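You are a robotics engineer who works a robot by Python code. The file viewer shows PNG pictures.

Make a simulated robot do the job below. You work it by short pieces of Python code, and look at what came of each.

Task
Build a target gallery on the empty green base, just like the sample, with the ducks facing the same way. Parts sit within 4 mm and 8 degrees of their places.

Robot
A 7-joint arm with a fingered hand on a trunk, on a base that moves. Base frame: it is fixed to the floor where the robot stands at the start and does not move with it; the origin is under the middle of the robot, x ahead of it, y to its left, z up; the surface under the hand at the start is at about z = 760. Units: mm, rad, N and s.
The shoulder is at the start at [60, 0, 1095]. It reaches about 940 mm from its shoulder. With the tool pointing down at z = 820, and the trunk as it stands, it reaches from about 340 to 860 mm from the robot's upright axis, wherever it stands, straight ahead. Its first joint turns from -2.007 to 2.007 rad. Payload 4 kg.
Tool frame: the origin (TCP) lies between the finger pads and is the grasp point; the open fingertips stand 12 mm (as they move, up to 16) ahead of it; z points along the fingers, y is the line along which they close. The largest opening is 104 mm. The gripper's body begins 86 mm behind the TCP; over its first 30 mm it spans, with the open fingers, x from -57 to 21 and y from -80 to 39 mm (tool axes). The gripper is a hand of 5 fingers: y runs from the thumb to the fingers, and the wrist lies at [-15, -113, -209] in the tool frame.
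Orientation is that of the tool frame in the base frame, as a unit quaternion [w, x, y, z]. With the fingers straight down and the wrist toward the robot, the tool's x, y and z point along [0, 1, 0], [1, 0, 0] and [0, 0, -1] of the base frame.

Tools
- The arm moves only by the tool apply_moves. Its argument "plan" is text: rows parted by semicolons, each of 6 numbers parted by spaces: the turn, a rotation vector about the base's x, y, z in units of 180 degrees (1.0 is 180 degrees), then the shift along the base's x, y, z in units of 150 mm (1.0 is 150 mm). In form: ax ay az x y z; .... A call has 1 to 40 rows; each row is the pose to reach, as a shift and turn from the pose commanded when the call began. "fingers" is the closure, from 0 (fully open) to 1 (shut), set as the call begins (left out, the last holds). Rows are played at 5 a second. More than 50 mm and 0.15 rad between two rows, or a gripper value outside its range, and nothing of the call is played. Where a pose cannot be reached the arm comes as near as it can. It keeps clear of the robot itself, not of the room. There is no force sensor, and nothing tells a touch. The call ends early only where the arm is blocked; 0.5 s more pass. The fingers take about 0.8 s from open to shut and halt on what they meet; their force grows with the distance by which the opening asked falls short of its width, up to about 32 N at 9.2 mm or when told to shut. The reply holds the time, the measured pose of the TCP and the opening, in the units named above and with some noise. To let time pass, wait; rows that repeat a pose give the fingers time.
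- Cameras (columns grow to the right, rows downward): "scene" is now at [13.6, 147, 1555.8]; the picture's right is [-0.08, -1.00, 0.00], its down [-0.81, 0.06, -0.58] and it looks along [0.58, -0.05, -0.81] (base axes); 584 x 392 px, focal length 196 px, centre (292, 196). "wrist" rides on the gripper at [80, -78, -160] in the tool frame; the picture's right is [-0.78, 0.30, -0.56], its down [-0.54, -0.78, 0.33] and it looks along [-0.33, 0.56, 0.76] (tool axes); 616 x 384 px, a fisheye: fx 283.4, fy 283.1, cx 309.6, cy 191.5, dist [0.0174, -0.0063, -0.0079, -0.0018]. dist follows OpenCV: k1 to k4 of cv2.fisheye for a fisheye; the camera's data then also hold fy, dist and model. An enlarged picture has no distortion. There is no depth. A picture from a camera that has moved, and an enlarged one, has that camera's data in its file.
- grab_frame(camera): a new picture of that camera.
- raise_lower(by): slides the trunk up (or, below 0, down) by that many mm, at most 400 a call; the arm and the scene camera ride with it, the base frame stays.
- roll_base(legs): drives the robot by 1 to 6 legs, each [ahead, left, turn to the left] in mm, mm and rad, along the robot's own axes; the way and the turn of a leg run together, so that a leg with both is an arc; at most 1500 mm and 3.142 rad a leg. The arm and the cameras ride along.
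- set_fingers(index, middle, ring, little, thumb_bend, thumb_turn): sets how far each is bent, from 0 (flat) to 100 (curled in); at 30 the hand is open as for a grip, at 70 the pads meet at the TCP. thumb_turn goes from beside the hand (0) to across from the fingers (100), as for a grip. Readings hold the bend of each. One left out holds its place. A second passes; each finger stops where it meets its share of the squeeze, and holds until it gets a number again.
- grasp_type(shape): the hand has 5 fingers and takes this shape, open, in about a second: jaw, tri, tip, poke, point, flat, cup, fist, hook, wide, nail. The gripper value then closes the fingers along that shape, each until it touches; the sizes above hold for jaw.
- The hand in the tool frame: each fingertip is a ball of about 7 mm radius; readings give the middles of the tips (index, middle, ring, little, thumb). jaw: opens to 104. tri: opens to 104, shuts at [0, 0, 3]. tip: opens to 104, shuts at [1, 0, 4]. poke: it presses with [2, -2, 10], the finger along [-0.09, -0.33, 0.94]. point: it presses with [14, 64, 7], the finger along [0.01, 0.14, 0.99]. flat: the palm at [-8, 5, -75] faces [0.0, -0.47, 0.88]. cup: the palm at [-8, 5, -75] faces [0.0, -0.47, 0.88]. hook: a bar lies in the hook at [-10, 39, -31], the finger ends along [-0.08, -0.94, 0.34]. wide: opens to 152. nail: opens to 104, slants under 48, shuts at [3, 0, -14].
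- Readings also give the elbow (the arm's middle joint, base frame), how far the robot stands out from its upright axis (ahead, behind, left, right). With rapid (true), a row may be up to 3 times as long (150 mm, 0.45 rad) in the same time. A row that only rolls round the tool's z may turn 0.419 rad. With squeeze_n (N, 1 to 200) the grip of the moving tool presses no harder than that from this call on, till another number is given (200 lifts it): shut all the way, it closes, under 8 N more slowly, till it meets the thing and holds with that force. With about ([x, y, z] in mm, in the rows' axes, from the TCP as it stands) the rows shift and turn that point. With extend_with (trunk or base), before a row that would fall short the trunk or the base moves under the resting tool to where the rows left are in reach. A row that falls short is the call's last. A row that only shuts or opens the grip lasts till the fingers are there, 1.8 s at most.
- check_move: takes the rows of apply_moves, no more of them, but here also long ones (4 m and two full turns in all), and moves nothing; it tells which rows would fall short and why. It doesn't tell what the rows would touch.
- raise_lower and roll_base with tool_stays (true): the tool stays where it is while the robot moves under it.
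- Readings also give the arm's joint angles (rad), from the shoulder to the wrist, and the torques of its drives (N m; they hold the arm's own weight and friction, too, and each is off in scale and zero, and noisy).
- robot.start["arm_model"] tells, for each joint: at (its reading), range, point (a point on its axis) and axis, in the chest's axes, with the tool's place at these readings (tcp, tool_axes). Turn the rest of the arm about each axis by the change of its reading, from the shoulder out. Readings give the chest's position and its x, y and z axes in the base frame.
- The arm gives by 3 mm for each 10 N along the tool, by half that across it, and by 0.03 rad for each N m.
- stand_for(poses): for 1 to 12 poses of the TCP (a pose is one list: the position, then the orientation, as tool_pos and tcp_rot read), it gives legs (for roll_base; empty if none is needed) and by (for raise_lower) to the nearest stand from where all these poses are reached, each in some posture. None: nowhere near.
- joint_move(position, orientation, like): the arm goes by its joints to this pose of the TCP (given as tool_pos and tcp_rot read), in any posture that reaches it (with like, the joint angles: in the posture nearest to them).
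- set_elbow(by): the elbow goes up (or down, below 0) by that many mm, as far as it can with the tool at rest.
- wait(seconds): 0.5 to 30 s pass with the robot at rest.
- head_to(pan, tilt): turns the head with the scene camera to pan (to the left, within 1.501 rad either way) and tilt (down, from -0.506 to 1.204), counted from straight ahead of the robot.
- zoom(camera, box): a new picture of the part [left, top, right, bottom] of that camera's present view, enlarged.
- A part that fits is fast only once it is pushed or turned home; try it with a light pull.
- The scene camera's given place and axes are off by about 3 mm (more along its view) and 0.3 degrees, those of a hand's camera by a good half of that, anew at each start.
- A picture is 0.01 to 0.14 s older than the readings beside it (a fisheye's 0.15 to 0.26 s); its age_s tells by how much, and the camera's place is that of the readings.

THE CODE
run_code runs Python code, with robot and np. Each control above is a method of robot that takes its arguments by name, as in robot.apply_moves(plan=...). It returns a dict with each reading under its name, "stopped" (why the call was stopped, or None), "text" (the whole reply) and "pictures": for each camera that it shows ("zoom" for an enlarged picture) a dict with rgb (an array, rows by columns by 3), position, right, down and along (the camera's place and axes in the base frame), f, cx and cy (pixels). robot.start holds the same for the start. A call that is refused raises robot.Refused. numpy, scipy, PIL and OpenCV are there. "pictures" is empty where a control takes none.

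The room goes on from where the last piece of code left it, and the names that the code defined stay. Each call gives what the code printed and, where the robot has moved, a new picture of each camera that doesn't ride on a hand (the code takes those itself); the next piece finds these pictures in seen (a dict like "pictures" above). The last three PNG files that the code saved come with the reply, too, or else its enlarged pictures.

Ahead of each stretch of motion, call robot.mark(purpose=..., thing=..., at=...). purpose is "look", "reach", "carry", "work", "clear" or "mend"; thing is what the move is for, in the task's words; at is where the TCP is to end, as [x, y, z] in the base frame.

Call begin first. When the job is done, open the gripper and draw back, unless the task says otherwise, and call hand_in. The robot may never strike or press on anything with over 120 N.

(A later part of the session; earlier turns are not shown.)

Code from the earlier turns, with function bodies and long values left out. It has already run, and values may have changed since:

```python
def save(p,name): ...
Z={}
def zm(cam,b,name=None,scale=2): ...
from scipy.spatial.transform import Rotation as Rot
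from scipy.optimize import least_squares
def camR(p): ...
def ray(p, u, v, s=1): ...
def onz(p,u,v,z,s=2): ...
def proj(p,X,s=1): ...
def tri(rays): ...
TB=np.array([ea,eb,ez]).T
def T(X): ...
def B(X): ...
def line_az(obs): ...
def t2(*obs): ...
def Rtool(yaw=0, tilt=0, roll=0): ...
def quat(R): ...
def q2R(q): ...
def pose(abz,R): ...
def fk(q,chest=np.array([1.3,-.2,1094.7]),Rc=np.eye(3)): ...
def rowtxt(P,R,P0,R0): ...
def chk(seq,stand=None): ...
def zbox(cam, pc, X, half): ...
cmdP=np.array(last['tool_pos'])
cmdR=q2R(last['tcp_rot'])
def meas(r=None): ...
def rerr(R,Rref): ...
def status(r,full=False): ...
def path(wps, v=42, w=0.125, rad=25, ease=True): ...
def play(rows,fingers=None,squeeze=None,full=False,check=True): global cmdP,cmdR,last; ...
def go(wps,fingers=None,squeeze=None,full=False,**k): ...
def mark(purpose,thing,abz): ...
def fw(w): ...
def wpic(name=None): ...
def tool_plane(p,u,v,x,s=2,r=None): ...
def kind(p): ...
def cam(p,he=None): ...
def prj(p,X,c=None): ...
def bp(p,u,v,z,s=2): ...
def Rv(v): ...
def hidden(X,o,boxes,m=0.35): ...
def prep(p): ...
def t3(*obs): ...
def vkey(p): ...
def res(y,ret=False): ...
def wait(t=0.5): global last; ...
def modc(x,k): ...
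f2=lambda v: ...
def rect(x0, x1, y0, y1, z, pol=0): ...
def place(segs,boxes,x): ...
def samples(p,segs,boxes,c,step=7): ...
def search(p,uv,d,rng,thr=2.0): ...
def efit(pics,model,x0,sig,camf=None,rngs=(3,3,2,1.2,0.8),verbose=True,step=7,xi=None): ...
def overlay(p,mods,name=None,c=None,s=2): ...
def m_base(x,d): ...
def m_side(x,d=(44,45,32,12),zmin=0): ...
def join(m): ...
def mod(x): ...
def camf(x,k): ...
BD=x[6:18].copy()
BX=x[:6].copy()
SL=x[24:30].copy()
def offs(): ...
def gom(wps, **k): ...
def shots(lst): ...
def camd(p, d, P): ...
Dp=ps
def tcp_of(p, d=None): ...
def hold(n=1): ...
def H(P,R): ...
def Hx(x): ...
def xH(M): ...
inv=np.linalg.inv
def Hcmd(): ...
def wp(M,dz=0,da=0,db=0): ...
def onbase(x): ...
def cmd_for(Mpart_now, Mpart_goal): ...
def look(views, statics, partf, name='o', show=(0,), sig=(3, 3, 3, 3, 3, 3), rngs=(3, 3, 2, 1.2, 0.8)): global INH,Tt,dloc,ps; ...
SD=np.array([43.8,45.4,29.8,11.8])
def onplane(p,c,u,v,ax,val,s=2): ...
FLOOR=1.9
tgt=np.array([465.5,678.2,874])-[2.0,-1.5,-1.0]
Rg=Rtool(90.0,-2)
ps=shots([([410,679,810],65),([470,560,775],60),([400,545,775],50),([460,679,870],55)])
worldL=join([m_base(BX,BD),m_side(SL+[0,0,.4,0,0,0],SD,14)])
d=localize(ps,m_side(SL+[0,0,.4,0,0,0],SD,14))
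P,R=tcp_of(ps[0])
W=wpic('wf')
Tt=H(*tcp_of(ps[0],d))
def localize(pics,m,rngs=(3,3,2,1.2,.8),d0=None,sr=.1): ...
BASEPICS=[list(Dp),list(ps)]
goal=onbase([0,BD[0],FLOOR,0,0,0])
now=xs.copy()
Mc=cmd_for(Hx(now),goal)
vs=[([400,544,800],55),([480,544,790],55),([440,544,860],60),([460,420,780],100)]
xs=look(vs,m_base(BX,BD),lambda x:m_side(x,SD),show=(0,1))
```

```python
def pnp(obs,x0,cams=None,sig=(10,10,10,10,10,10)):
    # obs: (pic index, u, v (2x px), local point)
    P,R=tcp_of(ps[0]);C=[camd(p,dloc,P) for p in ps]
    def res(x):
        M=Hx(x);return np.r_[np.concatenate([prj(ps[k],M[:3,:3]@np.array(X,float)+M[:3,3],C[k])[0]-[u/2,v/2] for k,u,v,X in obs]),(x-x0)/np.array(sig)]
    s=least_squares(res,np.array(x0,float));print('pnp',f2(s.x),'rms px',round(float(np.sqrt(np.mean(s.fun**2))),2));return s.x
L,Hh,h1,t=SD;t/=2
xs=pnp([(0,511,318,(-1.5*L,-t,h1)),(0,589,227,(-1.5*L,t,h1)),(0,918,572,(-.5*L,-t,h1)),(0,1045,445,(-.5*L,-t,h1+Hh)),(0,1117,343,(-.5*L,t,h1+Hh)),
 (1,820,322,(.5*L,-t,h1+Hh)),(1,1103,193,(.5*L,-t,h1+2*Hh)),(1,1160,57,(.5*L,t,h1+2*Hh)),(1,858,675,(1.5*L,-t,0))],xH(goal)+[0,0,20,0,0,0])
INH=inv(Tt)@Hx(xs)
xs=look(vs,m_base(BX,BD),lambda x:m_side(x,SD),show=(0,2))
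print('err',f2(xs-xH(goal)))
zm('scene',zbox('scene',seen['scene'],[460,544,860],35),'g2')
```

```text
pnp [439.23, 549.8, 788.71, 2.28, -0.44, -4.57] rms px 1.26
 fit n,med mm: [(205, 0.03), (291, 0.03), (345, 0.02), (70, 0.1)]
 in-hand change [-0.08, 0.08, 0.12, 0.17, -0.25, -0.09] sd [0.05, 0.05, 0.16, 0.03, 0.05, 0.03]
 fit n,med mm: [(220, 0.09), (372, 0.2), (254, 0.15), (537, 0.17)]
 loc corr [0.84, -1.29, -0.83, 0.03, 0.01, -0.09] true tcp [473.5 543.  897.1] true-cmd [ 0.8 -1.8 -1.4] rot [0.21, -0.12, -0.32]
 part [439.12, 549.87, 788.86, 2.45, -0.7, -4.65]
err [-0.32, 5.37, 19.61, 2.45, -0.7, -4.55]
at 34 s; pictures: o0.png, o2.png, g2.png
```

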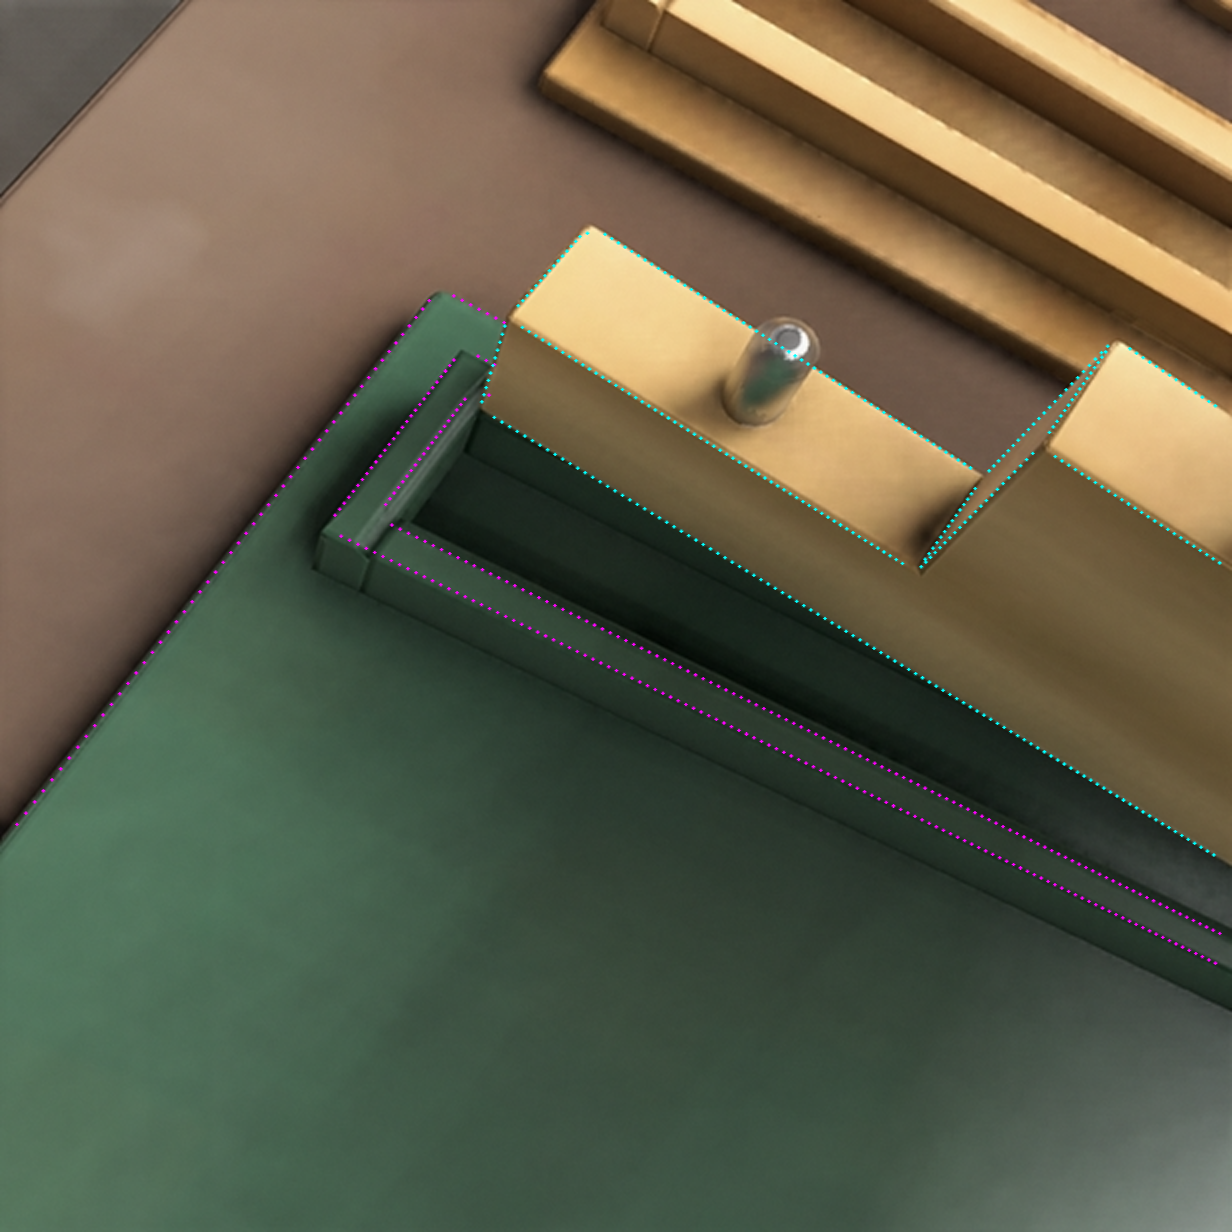

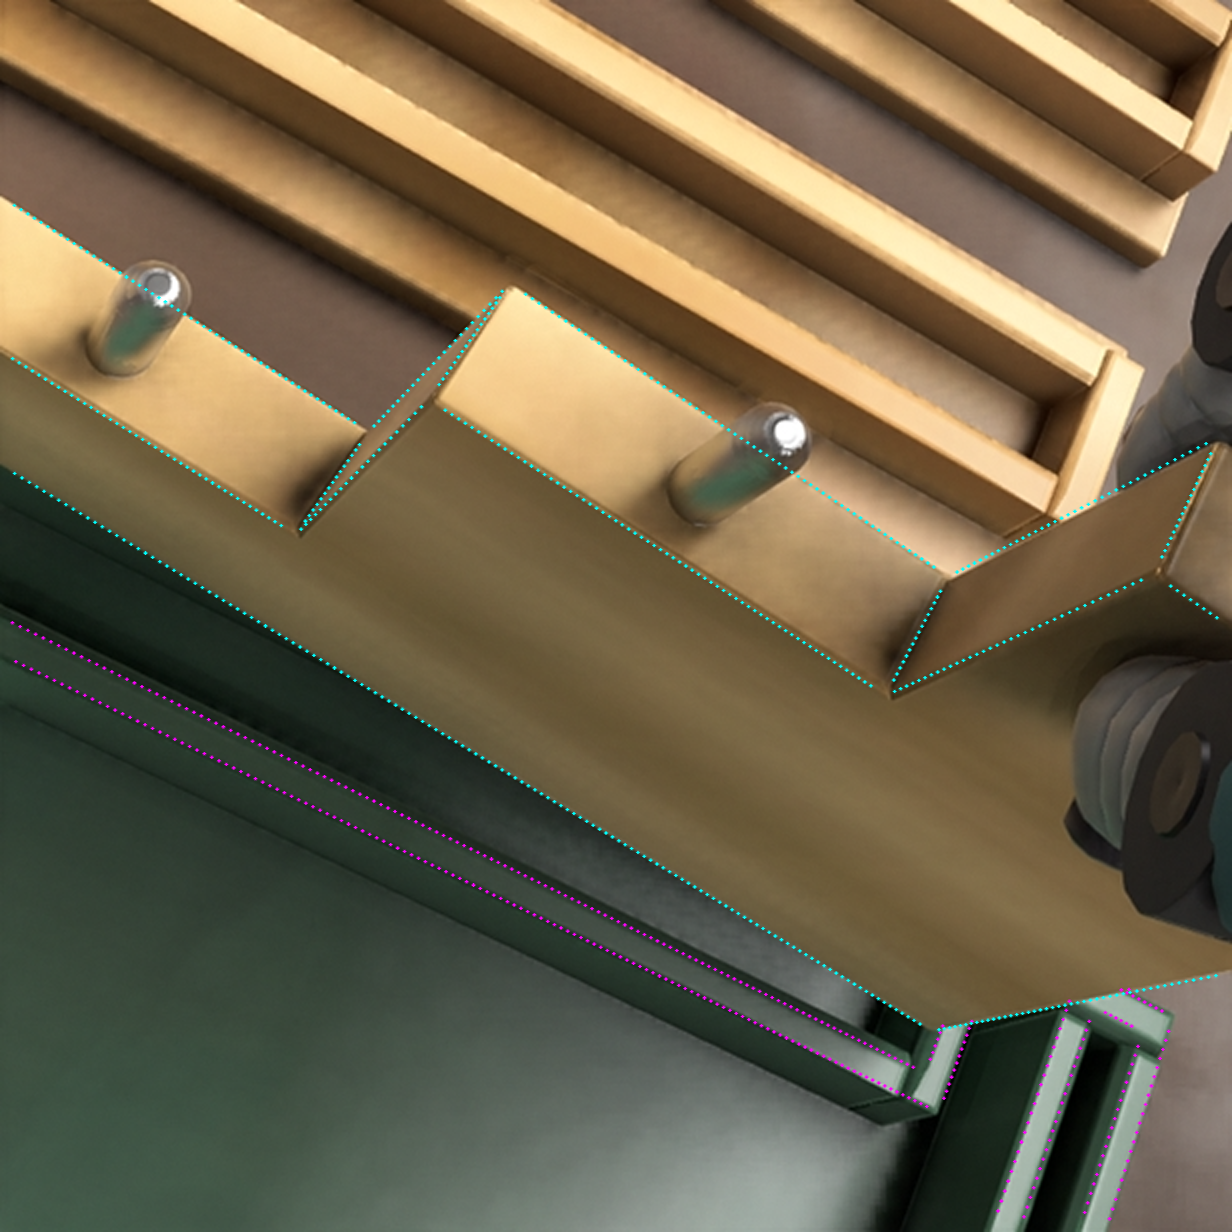

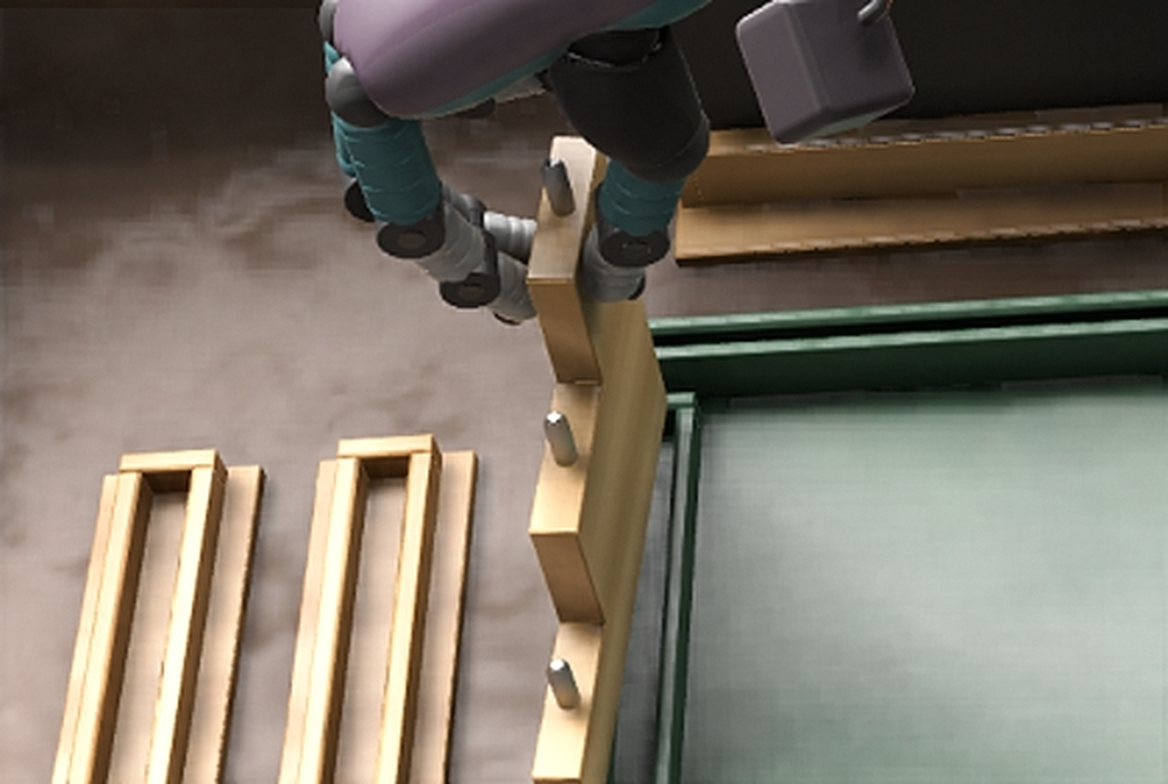

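```python
BASEPICS.append(list(ps))
Mc=cmd_for(Hx(xs),goal)
go([wp(Mc,17)],v=6,w=0.03)
status(wait(),True)
xs=look(vs,m_base(BX,BD),lambda x:m_side(x,SD),show=(2,))
print('err',f2(xs-xH(goal)))
```

```text
t 35.3 pos [473.6 546.3 895.5] off [-0.9 -0.5 -0.1] rot off [-0.11, 0.11, -0.15] w 5.2 stopped None
t 35.8 pos [473.6 546.3 895.6] off [-0.9 -0.5  0. ] rot off [-0.11, 0.11, -0.15] w 5.0 stopped None
 tips [[9.7, 10.7, 3.9], [-10.1, 7.9, 2.5], [-24.4, -5.3, -64.5], [-37.0, -5.0, -70.8], [1.6, -12.0, 2.8]] bend [67.0, 69.0, 100.0, 100.0, 67.0, 100.0] 
 q [0.253, 1.196, 1.164, 1.477, -0.611, 0.761, -0.857] tq [0.19, -19.19, 7.14, -3.33, 0.57, -0.5, 0.05] elbow [ 344.9  145.7 1222.1]
 fit n,med mm: [(222, 0.03), (310, 0.03), (354, 0.03), (77, 0.08)]
 in-hand change [0.42, -0.99, -0.63, -1.87, -0.48, -3.83] sd [0.05, 0.04, 0.15, 0.03, 0.05, 0.03]
 fit n,med mm: [(220, 0.08), (323, 0.15), (198, 0.11), (475, 0.19)]
 loc corr [1.0, -0.11, -0.89, -0.13, 0.05, -0.11] true tcp [475.9 545.4 894.8] true-cmd [ 1.4 -1.5 -0.8] rot [-0.11, 0.19, -0.28]
 part [439.79, 543.14, 786.39, -2.2, -0.18, -3.9]
err [0.35, -1.36, 17.13, -2.2, -0.18, -3.79]
at 36 s; pictures: scene, o2.png
```

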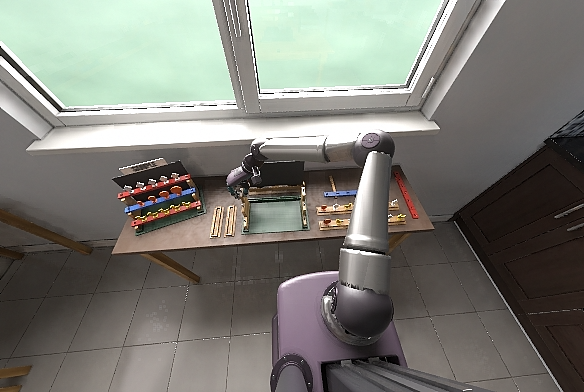

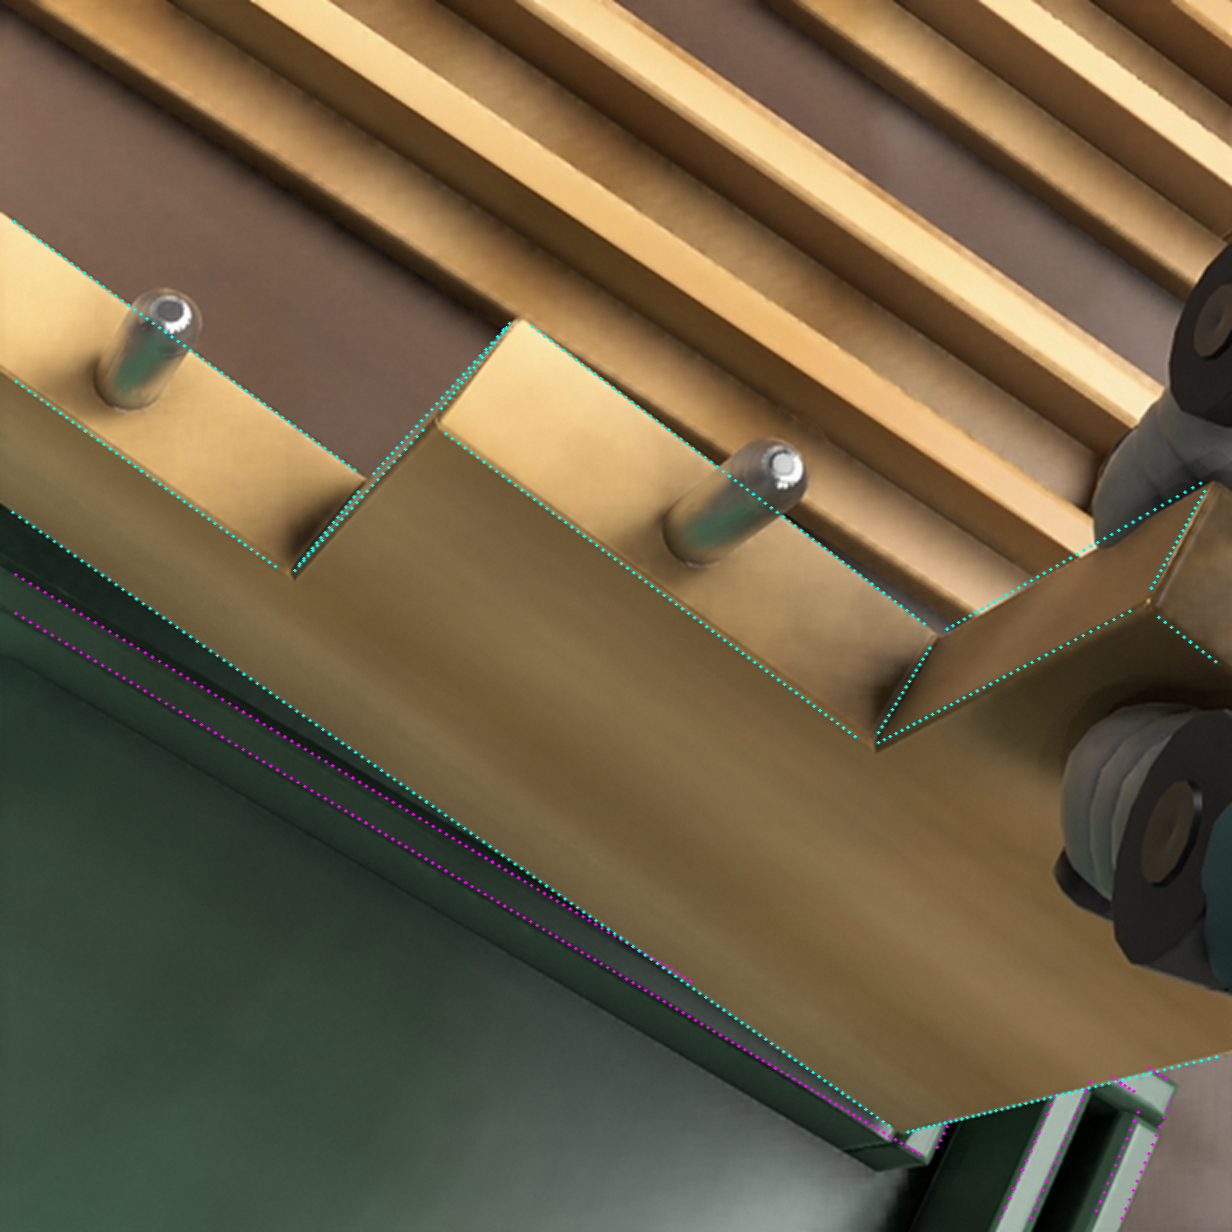

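```python
for i in range(2):
    status(wait(0.7),True)
    xs=look(vs[:3],m_base(BX,BD),lambda x:m_side(x,SD),show=())
    print('err',f2(xs-xH(goal)))
W=wpic();zm('wrist',zbox('wrist',W,T(cmdP),40),'g1')
zm('scene',zbox('scene',seen['scene'],T(cmdP),20),'g2')
```

```text
t 36.5 pos [473.6 546.3 895.6] off [-0.9 -0.5  0. ] rot off [-0.11, 0.11, -0.15] w 4.6 stopped None
 tips [[9.2, 9.0, 3.7], [-8.6, 9.8, 3.4], [-24.4, -5.3, -64.5], [-37.0, -5.0, -70.8], [1.1, -11.3, 2.6]] bend [68.0, 69.0, 100.0, 100.0, 67.0, 100.0] 
 q [0.253, 1.196, 1.164, 1.477, -0.611, 0.761, -0.857] tq [0.17, -19.16, 6.96, -3.18, 0.58, -0.52, 0.07] elbow [ 344.9  145.7 1222.1]
 fit n,med mm: [(104, 0.25), (200, 0.24), (211, 0.24)]
 in-hand change [-0.18, 1.38, -3.16, -0.46, 0.68, -2.13] sd [0.08, 0.09, 0.28, 0.06, 0.08, 0.06]
 fit n,med mm: [(142, 0.06), (276, 0.19), (142, 0.1)]
 loc corr [1.07, -0.37, -1.18, 0.0, 0.03, -0.03] true tcp [476.  545.1 894.5] true-cmd [ 1.5 -1.7 -1.1] rot [0.03, 0.18, -0.2]
 part [439.7, 544.5, 782.92, -2.52, 0.49, -5.95]
err [0.26, -0.01, 13.67, -2.52, 0.49, -5.85]
t 37.2 pos [473.6 546.4 895.6] off [-0.9 -0.4  0. ] rot off [-0.11, 0.11, -0.15] w 5.4 stopped None
 tips [[9.2, 9.0, 3.7], [-9.6, 8.3, 2.6], [-24.4, -5.3, -64.5], [-37.0, -5.0, -70.8], [1.1, -11.3, 2.6]] bend [68.0, 70.0, 100.0, 100.0, 67.0, 100.0] 
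 q [0.253, 1.196, 1.164, 1.477, -0.611, 0.761, -0.857] tq [-0.06, -19.06, 7.1, -3.29, 0.58, -0.5, 0.06] elbow [ 344.9  145.7 1222.1]
 fit n,med mm: [(101, 0.23), (201, 0.26), (222, 0.25)]
 in-hand change [0.08, 0.4, -0.81, -0.04, 0.12, -0.1] sd [0.08, 0.08, 0.27, 0.06, 0.08, 0.06]
 fit n,med mm: [(144, 0.07), (277, 0.19), (145, 0.1)]
 loc corr [1.09, -0.37, -1.19, 0.0, 0.04, -0.03] true tcp [476.  545.1 894.5] true-cmd [ 1.5 -1.7 -1.1] rot [0.03, 0.18, -0.21]
 part [439.79, 544.89, 782.11, -2.56, 0.62, -6.06]
err [0.35, 0.39, 12.86, -2.56, 0.62, -5.96]
at 37 s; pictures: scene, g1.png, g2.png
```

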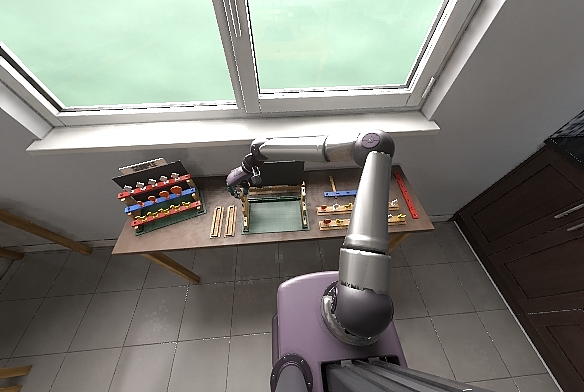

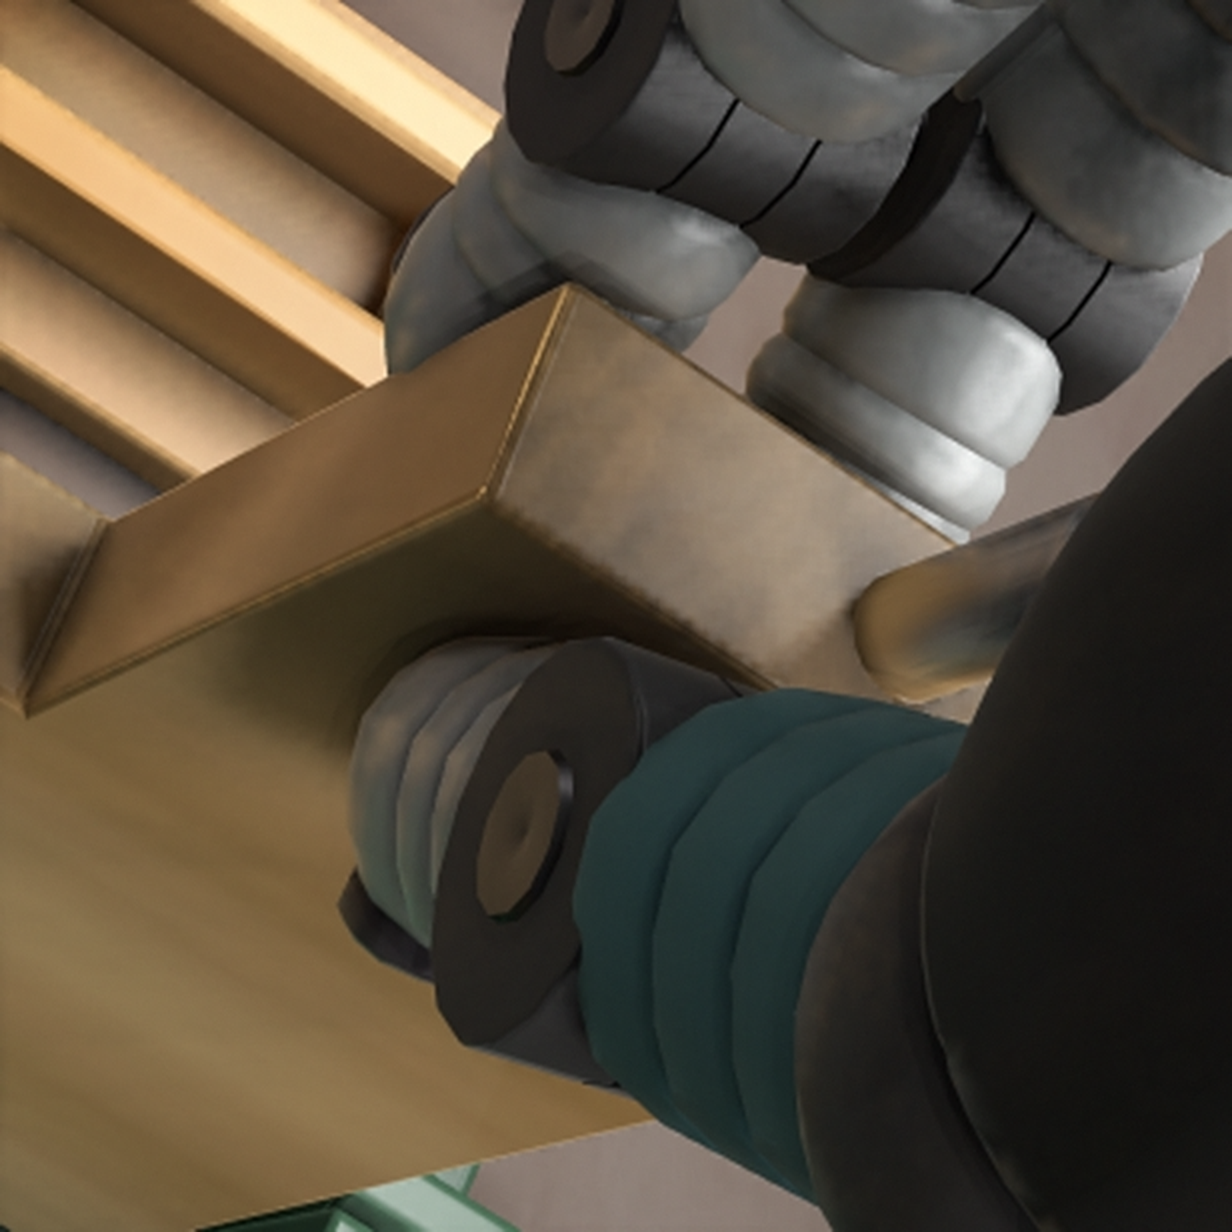

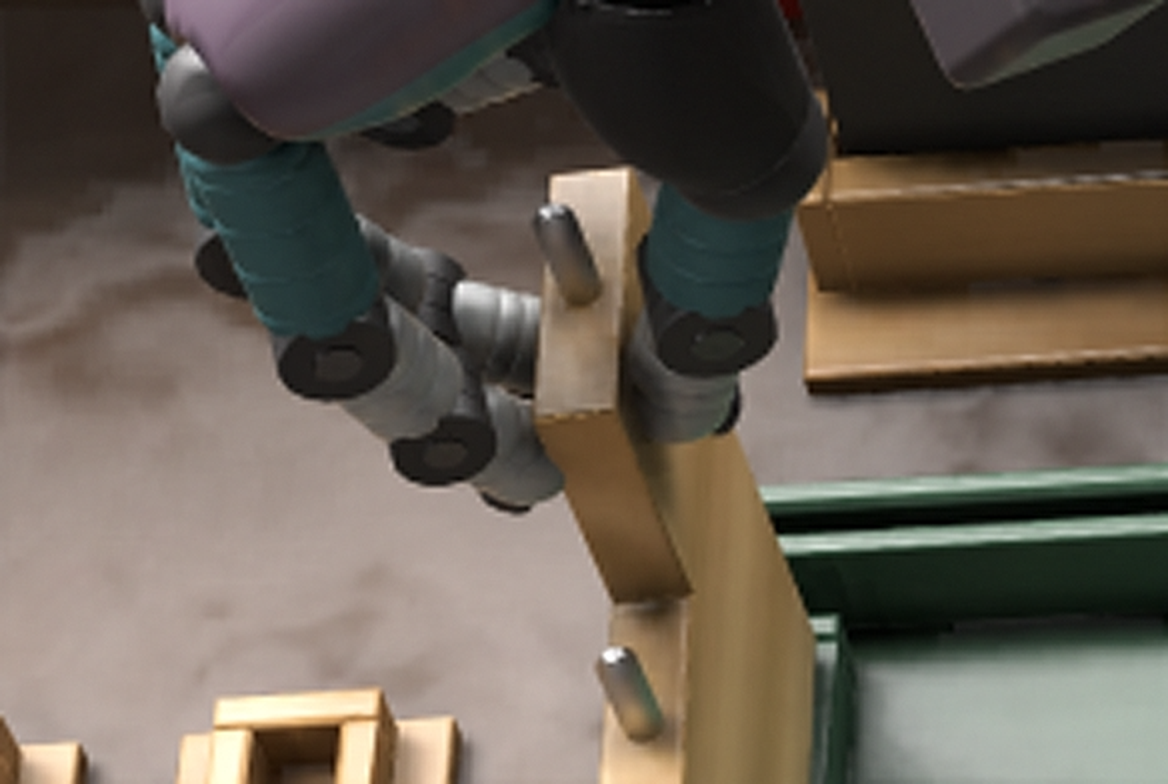

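```python
def score(pics,m,C=None,tol=0.2):
    tot=0;n=0
    for k,p in enumerate(pics):
        c=C[k] if C else cam(p);segs,boxes=m;idx,ts,uv,d=samples(p,segs,boxes,c,7)
        if len(idx)==0: continue
        X=segs[idx,0]*(1-ts)+segs[idx,1]*ts;sc=p['f']/np.median(((X-c[1])@c[0])[:,2])
        q,nn,ok=search(p,uv,d,max(3,int(1.0*sc)),thr=3);e=np.abs(((q-uv)*nn).sum(1))
        tot+=(ok&(e<max(.8,tol*sc))).sum();n+=len(idx)
    return tot/max(n,1)
def fitpart(pics,partf,guess,pivot,sig,rngs=(3,3,2,1.2,.8),good=0.6,amp=(3,2,5),tries=14):
    best=None;rs=np.random.RandomState(1)
    for i in range(tries):
        r=np.zeros(3) if i==0 else rs.uniform(-1,1,3)*amp*min(1.6,.6+i*.12)
        if i in (1,2): r=np.array([0,0,amp[2]*(3-2*i)])
        g=xH(H(pivot,np.eye(3))@H([0,0,0],Rv(r))@H(-pivot,np.eye(3))@Hx(guess))
        x,sd=efit(pics,partf,guess,sig,rngs=rngs,xi=g,verbose=False);s=score(pics,partf(x))
        if best is None or s>best[0]: best=(s,x,sd,i)
        if best[0]>good: break
    print(' part score %.2f try %d'%(best[0],best[3]));return best[1],best[2],best[0]
def look(views,statics,partf,name='o',show=(0,),sig=(5,5,5,5,5,5),rngs=(3,3,2,1.2,.8),good=.6,amp=(3,2,5),lr=(3,3,2,1.2,.8)):
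    global ps,dloc,Tt,INH,SCORE
    ps=shots(views);P,R=tcp_of(ps[0])
    guess=xH(H(P,R)@INH);xs,sd,SCORE=fitpart(ps,partf,guess,P,sig,rngs,good,amp)
    INH=inv(H(P,R))@Hx(xs);print(' in-hand change',f2(xs-guess),'sd',f2(sd))
    st=(statics[0],statics[1]+partf(xs)[1])
    dloc=localize(ps,st,lr);Tt=H(*tcp_of(ps[0],dloc));xs=xH(Tt@INH);print(' part',f2(xs))
    for k in show: overlay(ps[k],[statics,partf(xs)],name+str(k),camd(ps[k],dloc,P))
    return xs
INH=inv(Tt)@Hx(xH(goal)+[0,0,17,0,0,0])
xs=look(vs[:3],m_base(BX,BD),lambda x:m_side(x,SD),show=(2,))
print('err',f2(xs-xH(goal)))
```

```text
part score 0.82 try 1
 in-hand change [-2.39, -5.2, 0.85, -2.24, 1.59, 1.98] sd [0.05, 0.04, 0.16, 0.03, 0.05, 0.03]
 fit n,med mm: [(163, 0.04), (314, 0.19), (200, 0.1)]
 loc corr [1.09, -0.5, -1.13, 0.06, 0.03, -0.07] true tcp [476.  545.  894.6] true-cmd [ 1.5 -1.8 -1. ] rot [0.08, 0.18, -0.25]
 part [437.06, 539.3, 787.16, -2.19, 1.59, 1.84]
err [-2.39, -5.2, 17.91, -2.19, 1.59, 1.94]
at 37 s; pictures: o2.png
```

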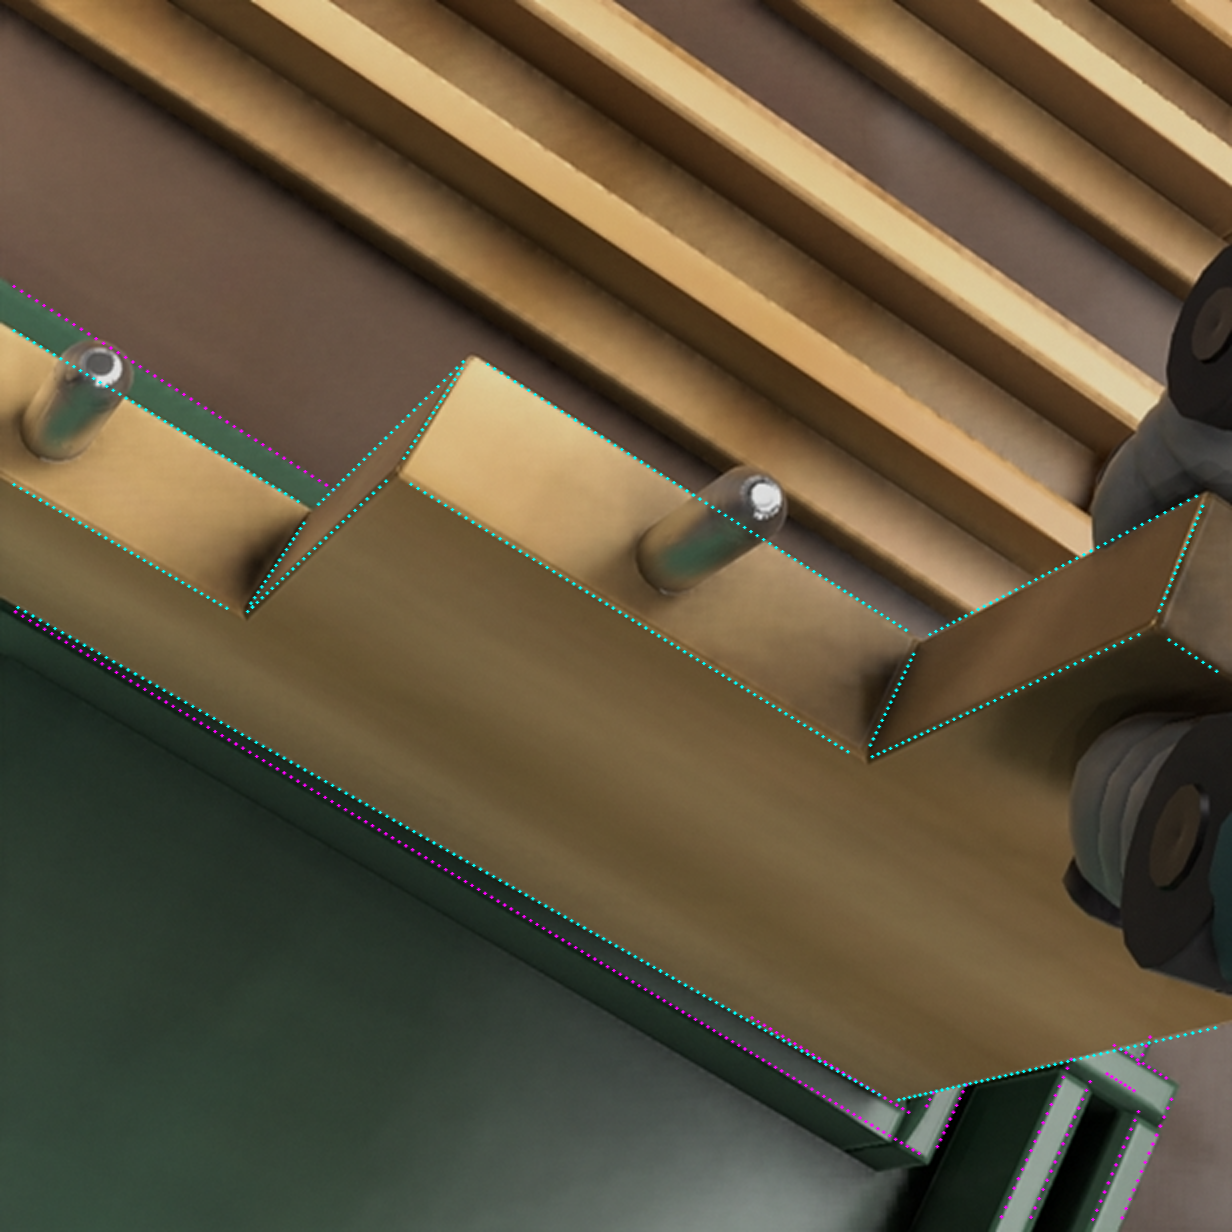

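```python
def track(n,t=0.5):
    global INH
    for i in range(n):
        r=wait(t);pp=shots(vs[:3]);P,R=tcp_of(pp[0]);g=xH(H(P,R)@INH)
        x,sd,s=fitpart(pp,lambda x:m_side(x,SD),g,P,(5,)*6);INH=inv(H(P,R))@Hx(x)
        print(r['t'],f2(xH(Tt@INH)-xH(goal)),r['grip_width'],[r['fingertips'][k] for k in (0,1,4)])
play(hold(1),squeeze=10,full=True)
track(3)
```

```text
t 38.0 pos [473.6 546.3 895.6] off [-0.9 -0.5  0. ] rot off [-0.11, 0.11, -0.15] w 6.6 stopped None
 tips [[9.0, 8.7, 3.0], [-9.1, 9.3, 3.9], [-24.4, -5.3, -64.5], [-37.0, -5.0, -70.8], [-1.0, -12.8, 3.0]] bend [69.0, 69.0, 100.0, 100.0, 67.0, 100.0] 
 q [0.253, 1.196, 1.164, 1.477, -0.611, 0.761, -0.857] tq [0.04, -19.05, 7.13, -3.21, 0.56, -0.49, 0.07] elbow [ 344.9  145.7 1222.1]
 part score 0.85 try 1
38.5 [5.32, -7.45, 15.73, -1.86, -0.99, 6.74] 5.9 [[9.6, 9.5, 4.5], [-9.1, 9.3, 3.9], [-1.0, -12.8, 3.0]]
 part score 0.85 try 0
39.0 [7.17, -7.68, 15.16, -2.29, -2.01, 5.99] 5.9 [[9.6, 9.5, 4.5], [-9.1, 9.3, 3.9], [-1.0, -12.8, 3.0]]
 part score 0.84 try 0
39.5 [6.95, -8.34, 15.58, -2.95, -2.16, 4.58] 6.6 [[9.6, 9.5, 4.5], [-9.1, 9.3, 3.9], [-1.0, -12.8, 3.0]]
at 39 s; pictures: scene, 226_zoom.png, 227_zoom.png, 228_zoom.png
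```

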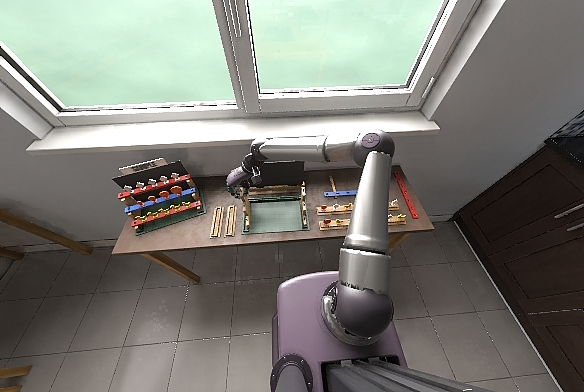

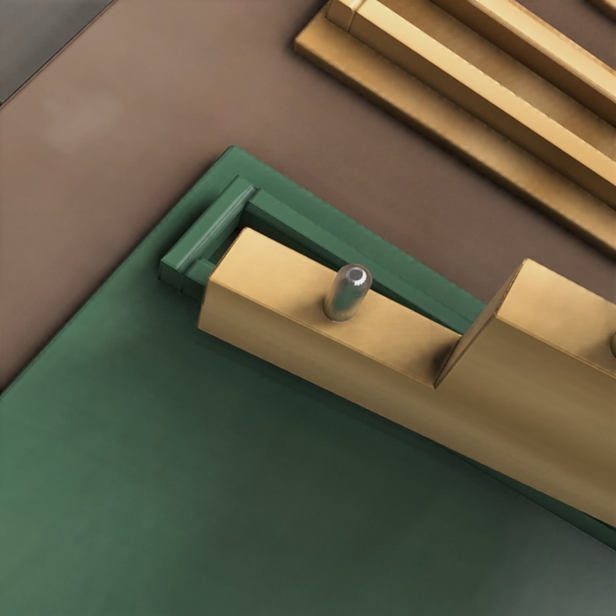

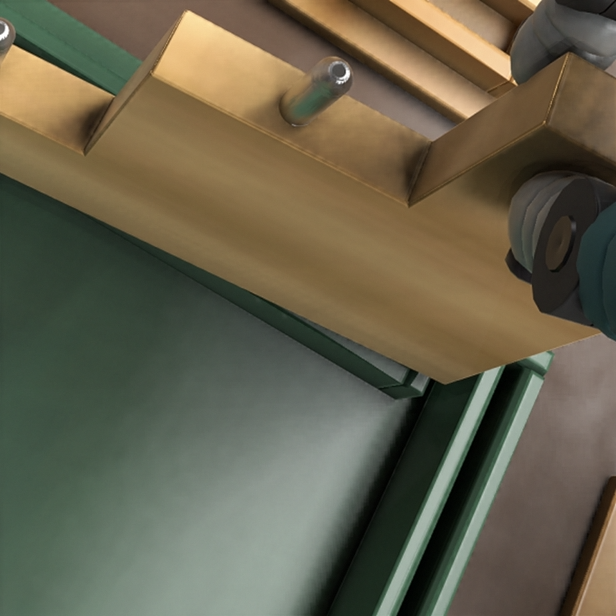

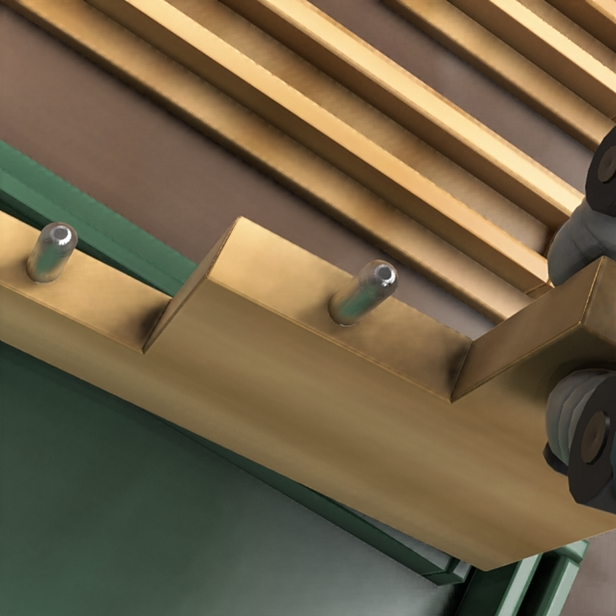

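```python
xs=xH(Tt@INH)
def corners(xs):
    M=inv(goal)@Hx(xs);return [f2((M@[s*66,0,0,1])[:3]) for s in (-1,1)]
print(corners(xs))
gm=xs.copy();gm[5]=xH(goal)[5]+5.0
Mc=cmd_for(Hx(gm),goal@Hx(np.array([0,0,0,0,-1.2,0.])))
mark('carry','second stepped side',Mc[:3,3])
go([wp(Hcmd(),2.5),wp(Mc,18.5)],v=5,w=0.025,rad=2)
for i in range(2):
    status(wait(),True)
    xs=look(vs[:3],m_base(BX,BD),lambda x:m_side(x,SD),show=(2,))
    print('err',f2(xs-xH(goal)),corners(xs))
```

```text
[[-58.77, -13.66, 13.23], [72.71, -2.99, 17.93]]
t 41.4 pos [471.9 545.2 898.7] off [ 1.9 -1.6  0.4] rot off [-0.2, -0.11, -0.23] w 6.3 stopped None
t 41.9 pos [471.8 545.2 898.6] off [ 1.8 -1.6  0.3] rot off [-0.19, -0.12, 0.01] w 6.7 stopped None
 tips [[8.8, 9.6, 4.8], [-9.2, 8.1, 2.8], [-24.4, -5.3, -64.5], [-37.0, -5.0, -70.8], [1.7, -12.2, 2.7]] bend [68.0, 70.0, 100.0, 100.0, 66.0, 100.0] 
 q [0.298, 1.183, 1.166, 1.543, -0.593, 0.665, -0.801] tq [-0.06, -18.42, 7.12, -3.19, 0.51, -0.57, 0.06] elbow [ 339.   131.7 1226.4]
 part score 0.82 try 2
 in-hand change [-0.37, 2.82, -0.2, 0.49, -0.25, -3.39] sd [0.05, 0.05, 0.16, 0.03, 0.05, 0.03]
 fit n,med mm: [(215, 0.09), (359, 0.2), (246, 0.17)]
 loc corr [2.43, 0.08, -1.25, 0.04, -0.06, -0.01] true tcp [471.8 544.6 897.6] true-cmd [ 1.8 -2.2 -0.8] rot [-0.04, -0.26, -0.03]
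 part [440.46, 546.64, 787.66, 0.36, -1.88, -3.7]
err [1.01, 2.13, 18.41, 0.36, -1.88, -3.59] [[-64.82, 6.28, 16.26], [66.85, -2.01, 20.56]]
t 42.4 pos [471.9 545.2 898.6] off [ 1.9 -1.6  0.3] rot off [-0.19, -0.12, 0.01] w 6.7 stopped None
 tips [[8.8, 9.6, 4.8], [-9.2, 8.1, 2.8], [-24.4, -5.3, -64.5], [-37.0, -5.0, -70.8], [1.7, -12.2, 2.7]] bend [68.0, 70.0, 100.0, 100.0, 66.0, 100.0] 
 q [0.298, 1.183, 1.166, 1.543, -0.593, 0.665, -0.801] tq [0.12, -18.65, 7.11, -3.16, 0.51, -0.59, 0.06] elbow [ 339.   131.7 1226.4]
 part score 0.82 try 0
 in-hand change [-0.0, 0.01, -0.01, -0.01, 0.0, -0.03] sd [0.05, 0.05, 0.16, 0.03, 0.05, 0.03]
 fit n,med mm: [(215, 0.09), (358, 0.21), (246, 0.17)]
 loc corr [2.44, 0.09, -1.27, 0.04, -0.05, -0.01] true tcp [471.9 544.6 897.5] true-cmd [ 1.9 -2.2 -0.8] rot [-0.04, -0.26, -0.03]
 part [440.47, 546.66, 787.64, 0.35, -1.87, -3.73]
err [1.03, 2.15, 18.39, 0.35, -1.87, -3.63] [[-64.81, 6.34, 16.25], [66.86, -2.03, 20.53]]
at 42 s; pictures: scene, o2.png
```

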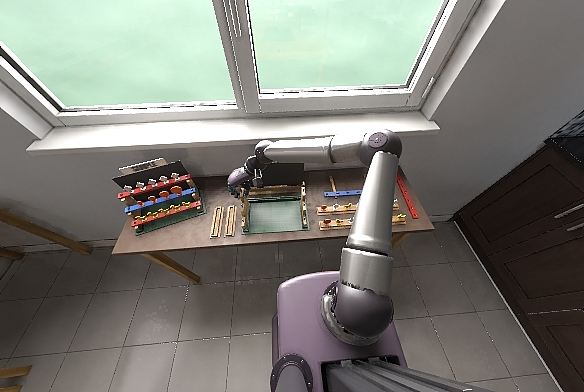

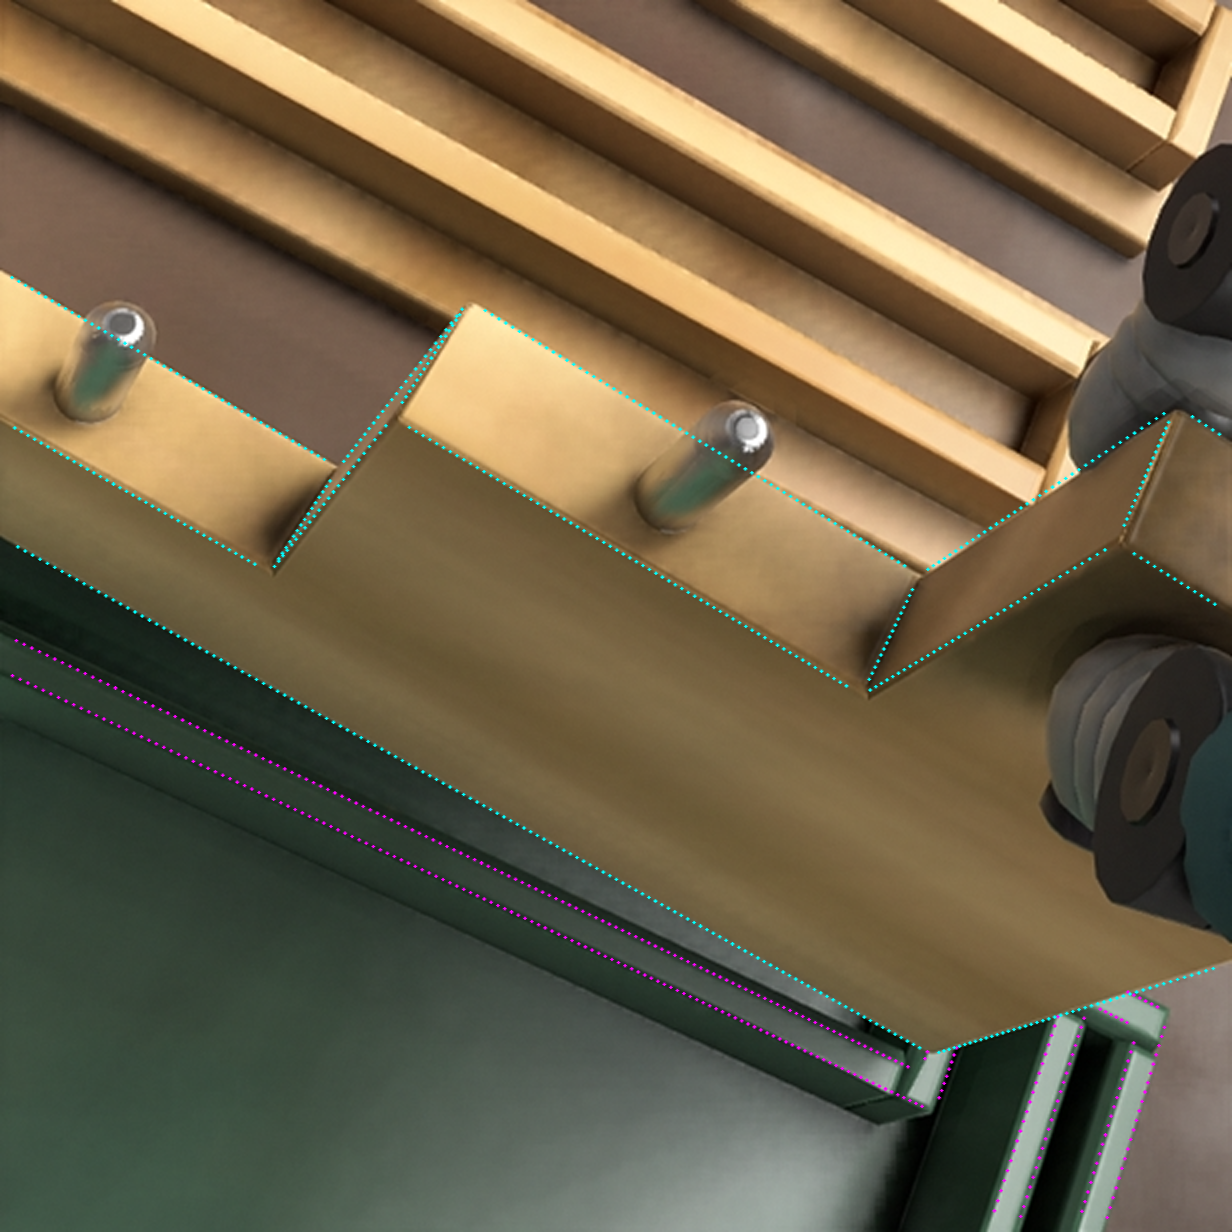

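```python
Mc=cmd_for(Hx(xs),goal@Hx(np.array([0,0,0,0,-1.6,0.])))
go([wp(Mc,16.8)],v=4,w=0.02)
status(wait(),True)
xs=look(vs[:3],m_base(BX,BD),lambda x:m_side(x,SD),show=(0,))
print('err',f2(xs-xH(goal)),corners(xs))
```

```text
t 43.9 pos [469.2 547.1 897.3] off [-0.2 -0.2  0.7] rot off [0.17, 0.22, -0.35] w 6.7 stopped None
t 44.4 pos [469.3 547.2 897.3] off [-0.1 -0.2  0.7] rot off [0.17, 0.22, -0.35] w 6.3 stopped None
 tips [[9.7, 8.7, 3.5], [-9.2, 8.1, 2.8], [-24.4, -5.3, -64.5], [-37.0, -5.0, -70.8], [0.5, -13.5, 3.4]] bend [68.0, 70.0, 100.0, 100.0, 66.0, 100.0] 
 q [0.288, 1.215, 1.185, 1.504, -0.588, 0.73, -0.862] tq [0.04, -18.98, 7.25, -2.96, 0.58, -0.53, 0.03] elbow [ 346.3  134.6 1217.3]
 part score 0.83 try 0
 in-hand change [0.02, -0.05, 0.29, 0.04, 0.08, -0.02] sd [0.05, 0.05, 0.17, 0.03, 0.05, 0.03]
 fit n,med mm: [(206, 0.07), (371, 0.18), (245, 0.17)]
 loc corr [1.74, 0.17, -0.15, 0.05, -0.07, -0.04] true tcp [470.5 546.3 896. ] true-cmd [ 1.1 -1.  -0.6] rot [0.23, 0.09, -0.13]
 part [437.9, 546.07, 786.69, 0.29, -1.17, -0.23]
err [-1.54, 1.57, 17.44, 0.29, -1.17, -0.13] [[-67.53, 1.71, 16.09], [64.45, 1.41, 18.79]]
at 44 s; pictures: scene, o0.png
```

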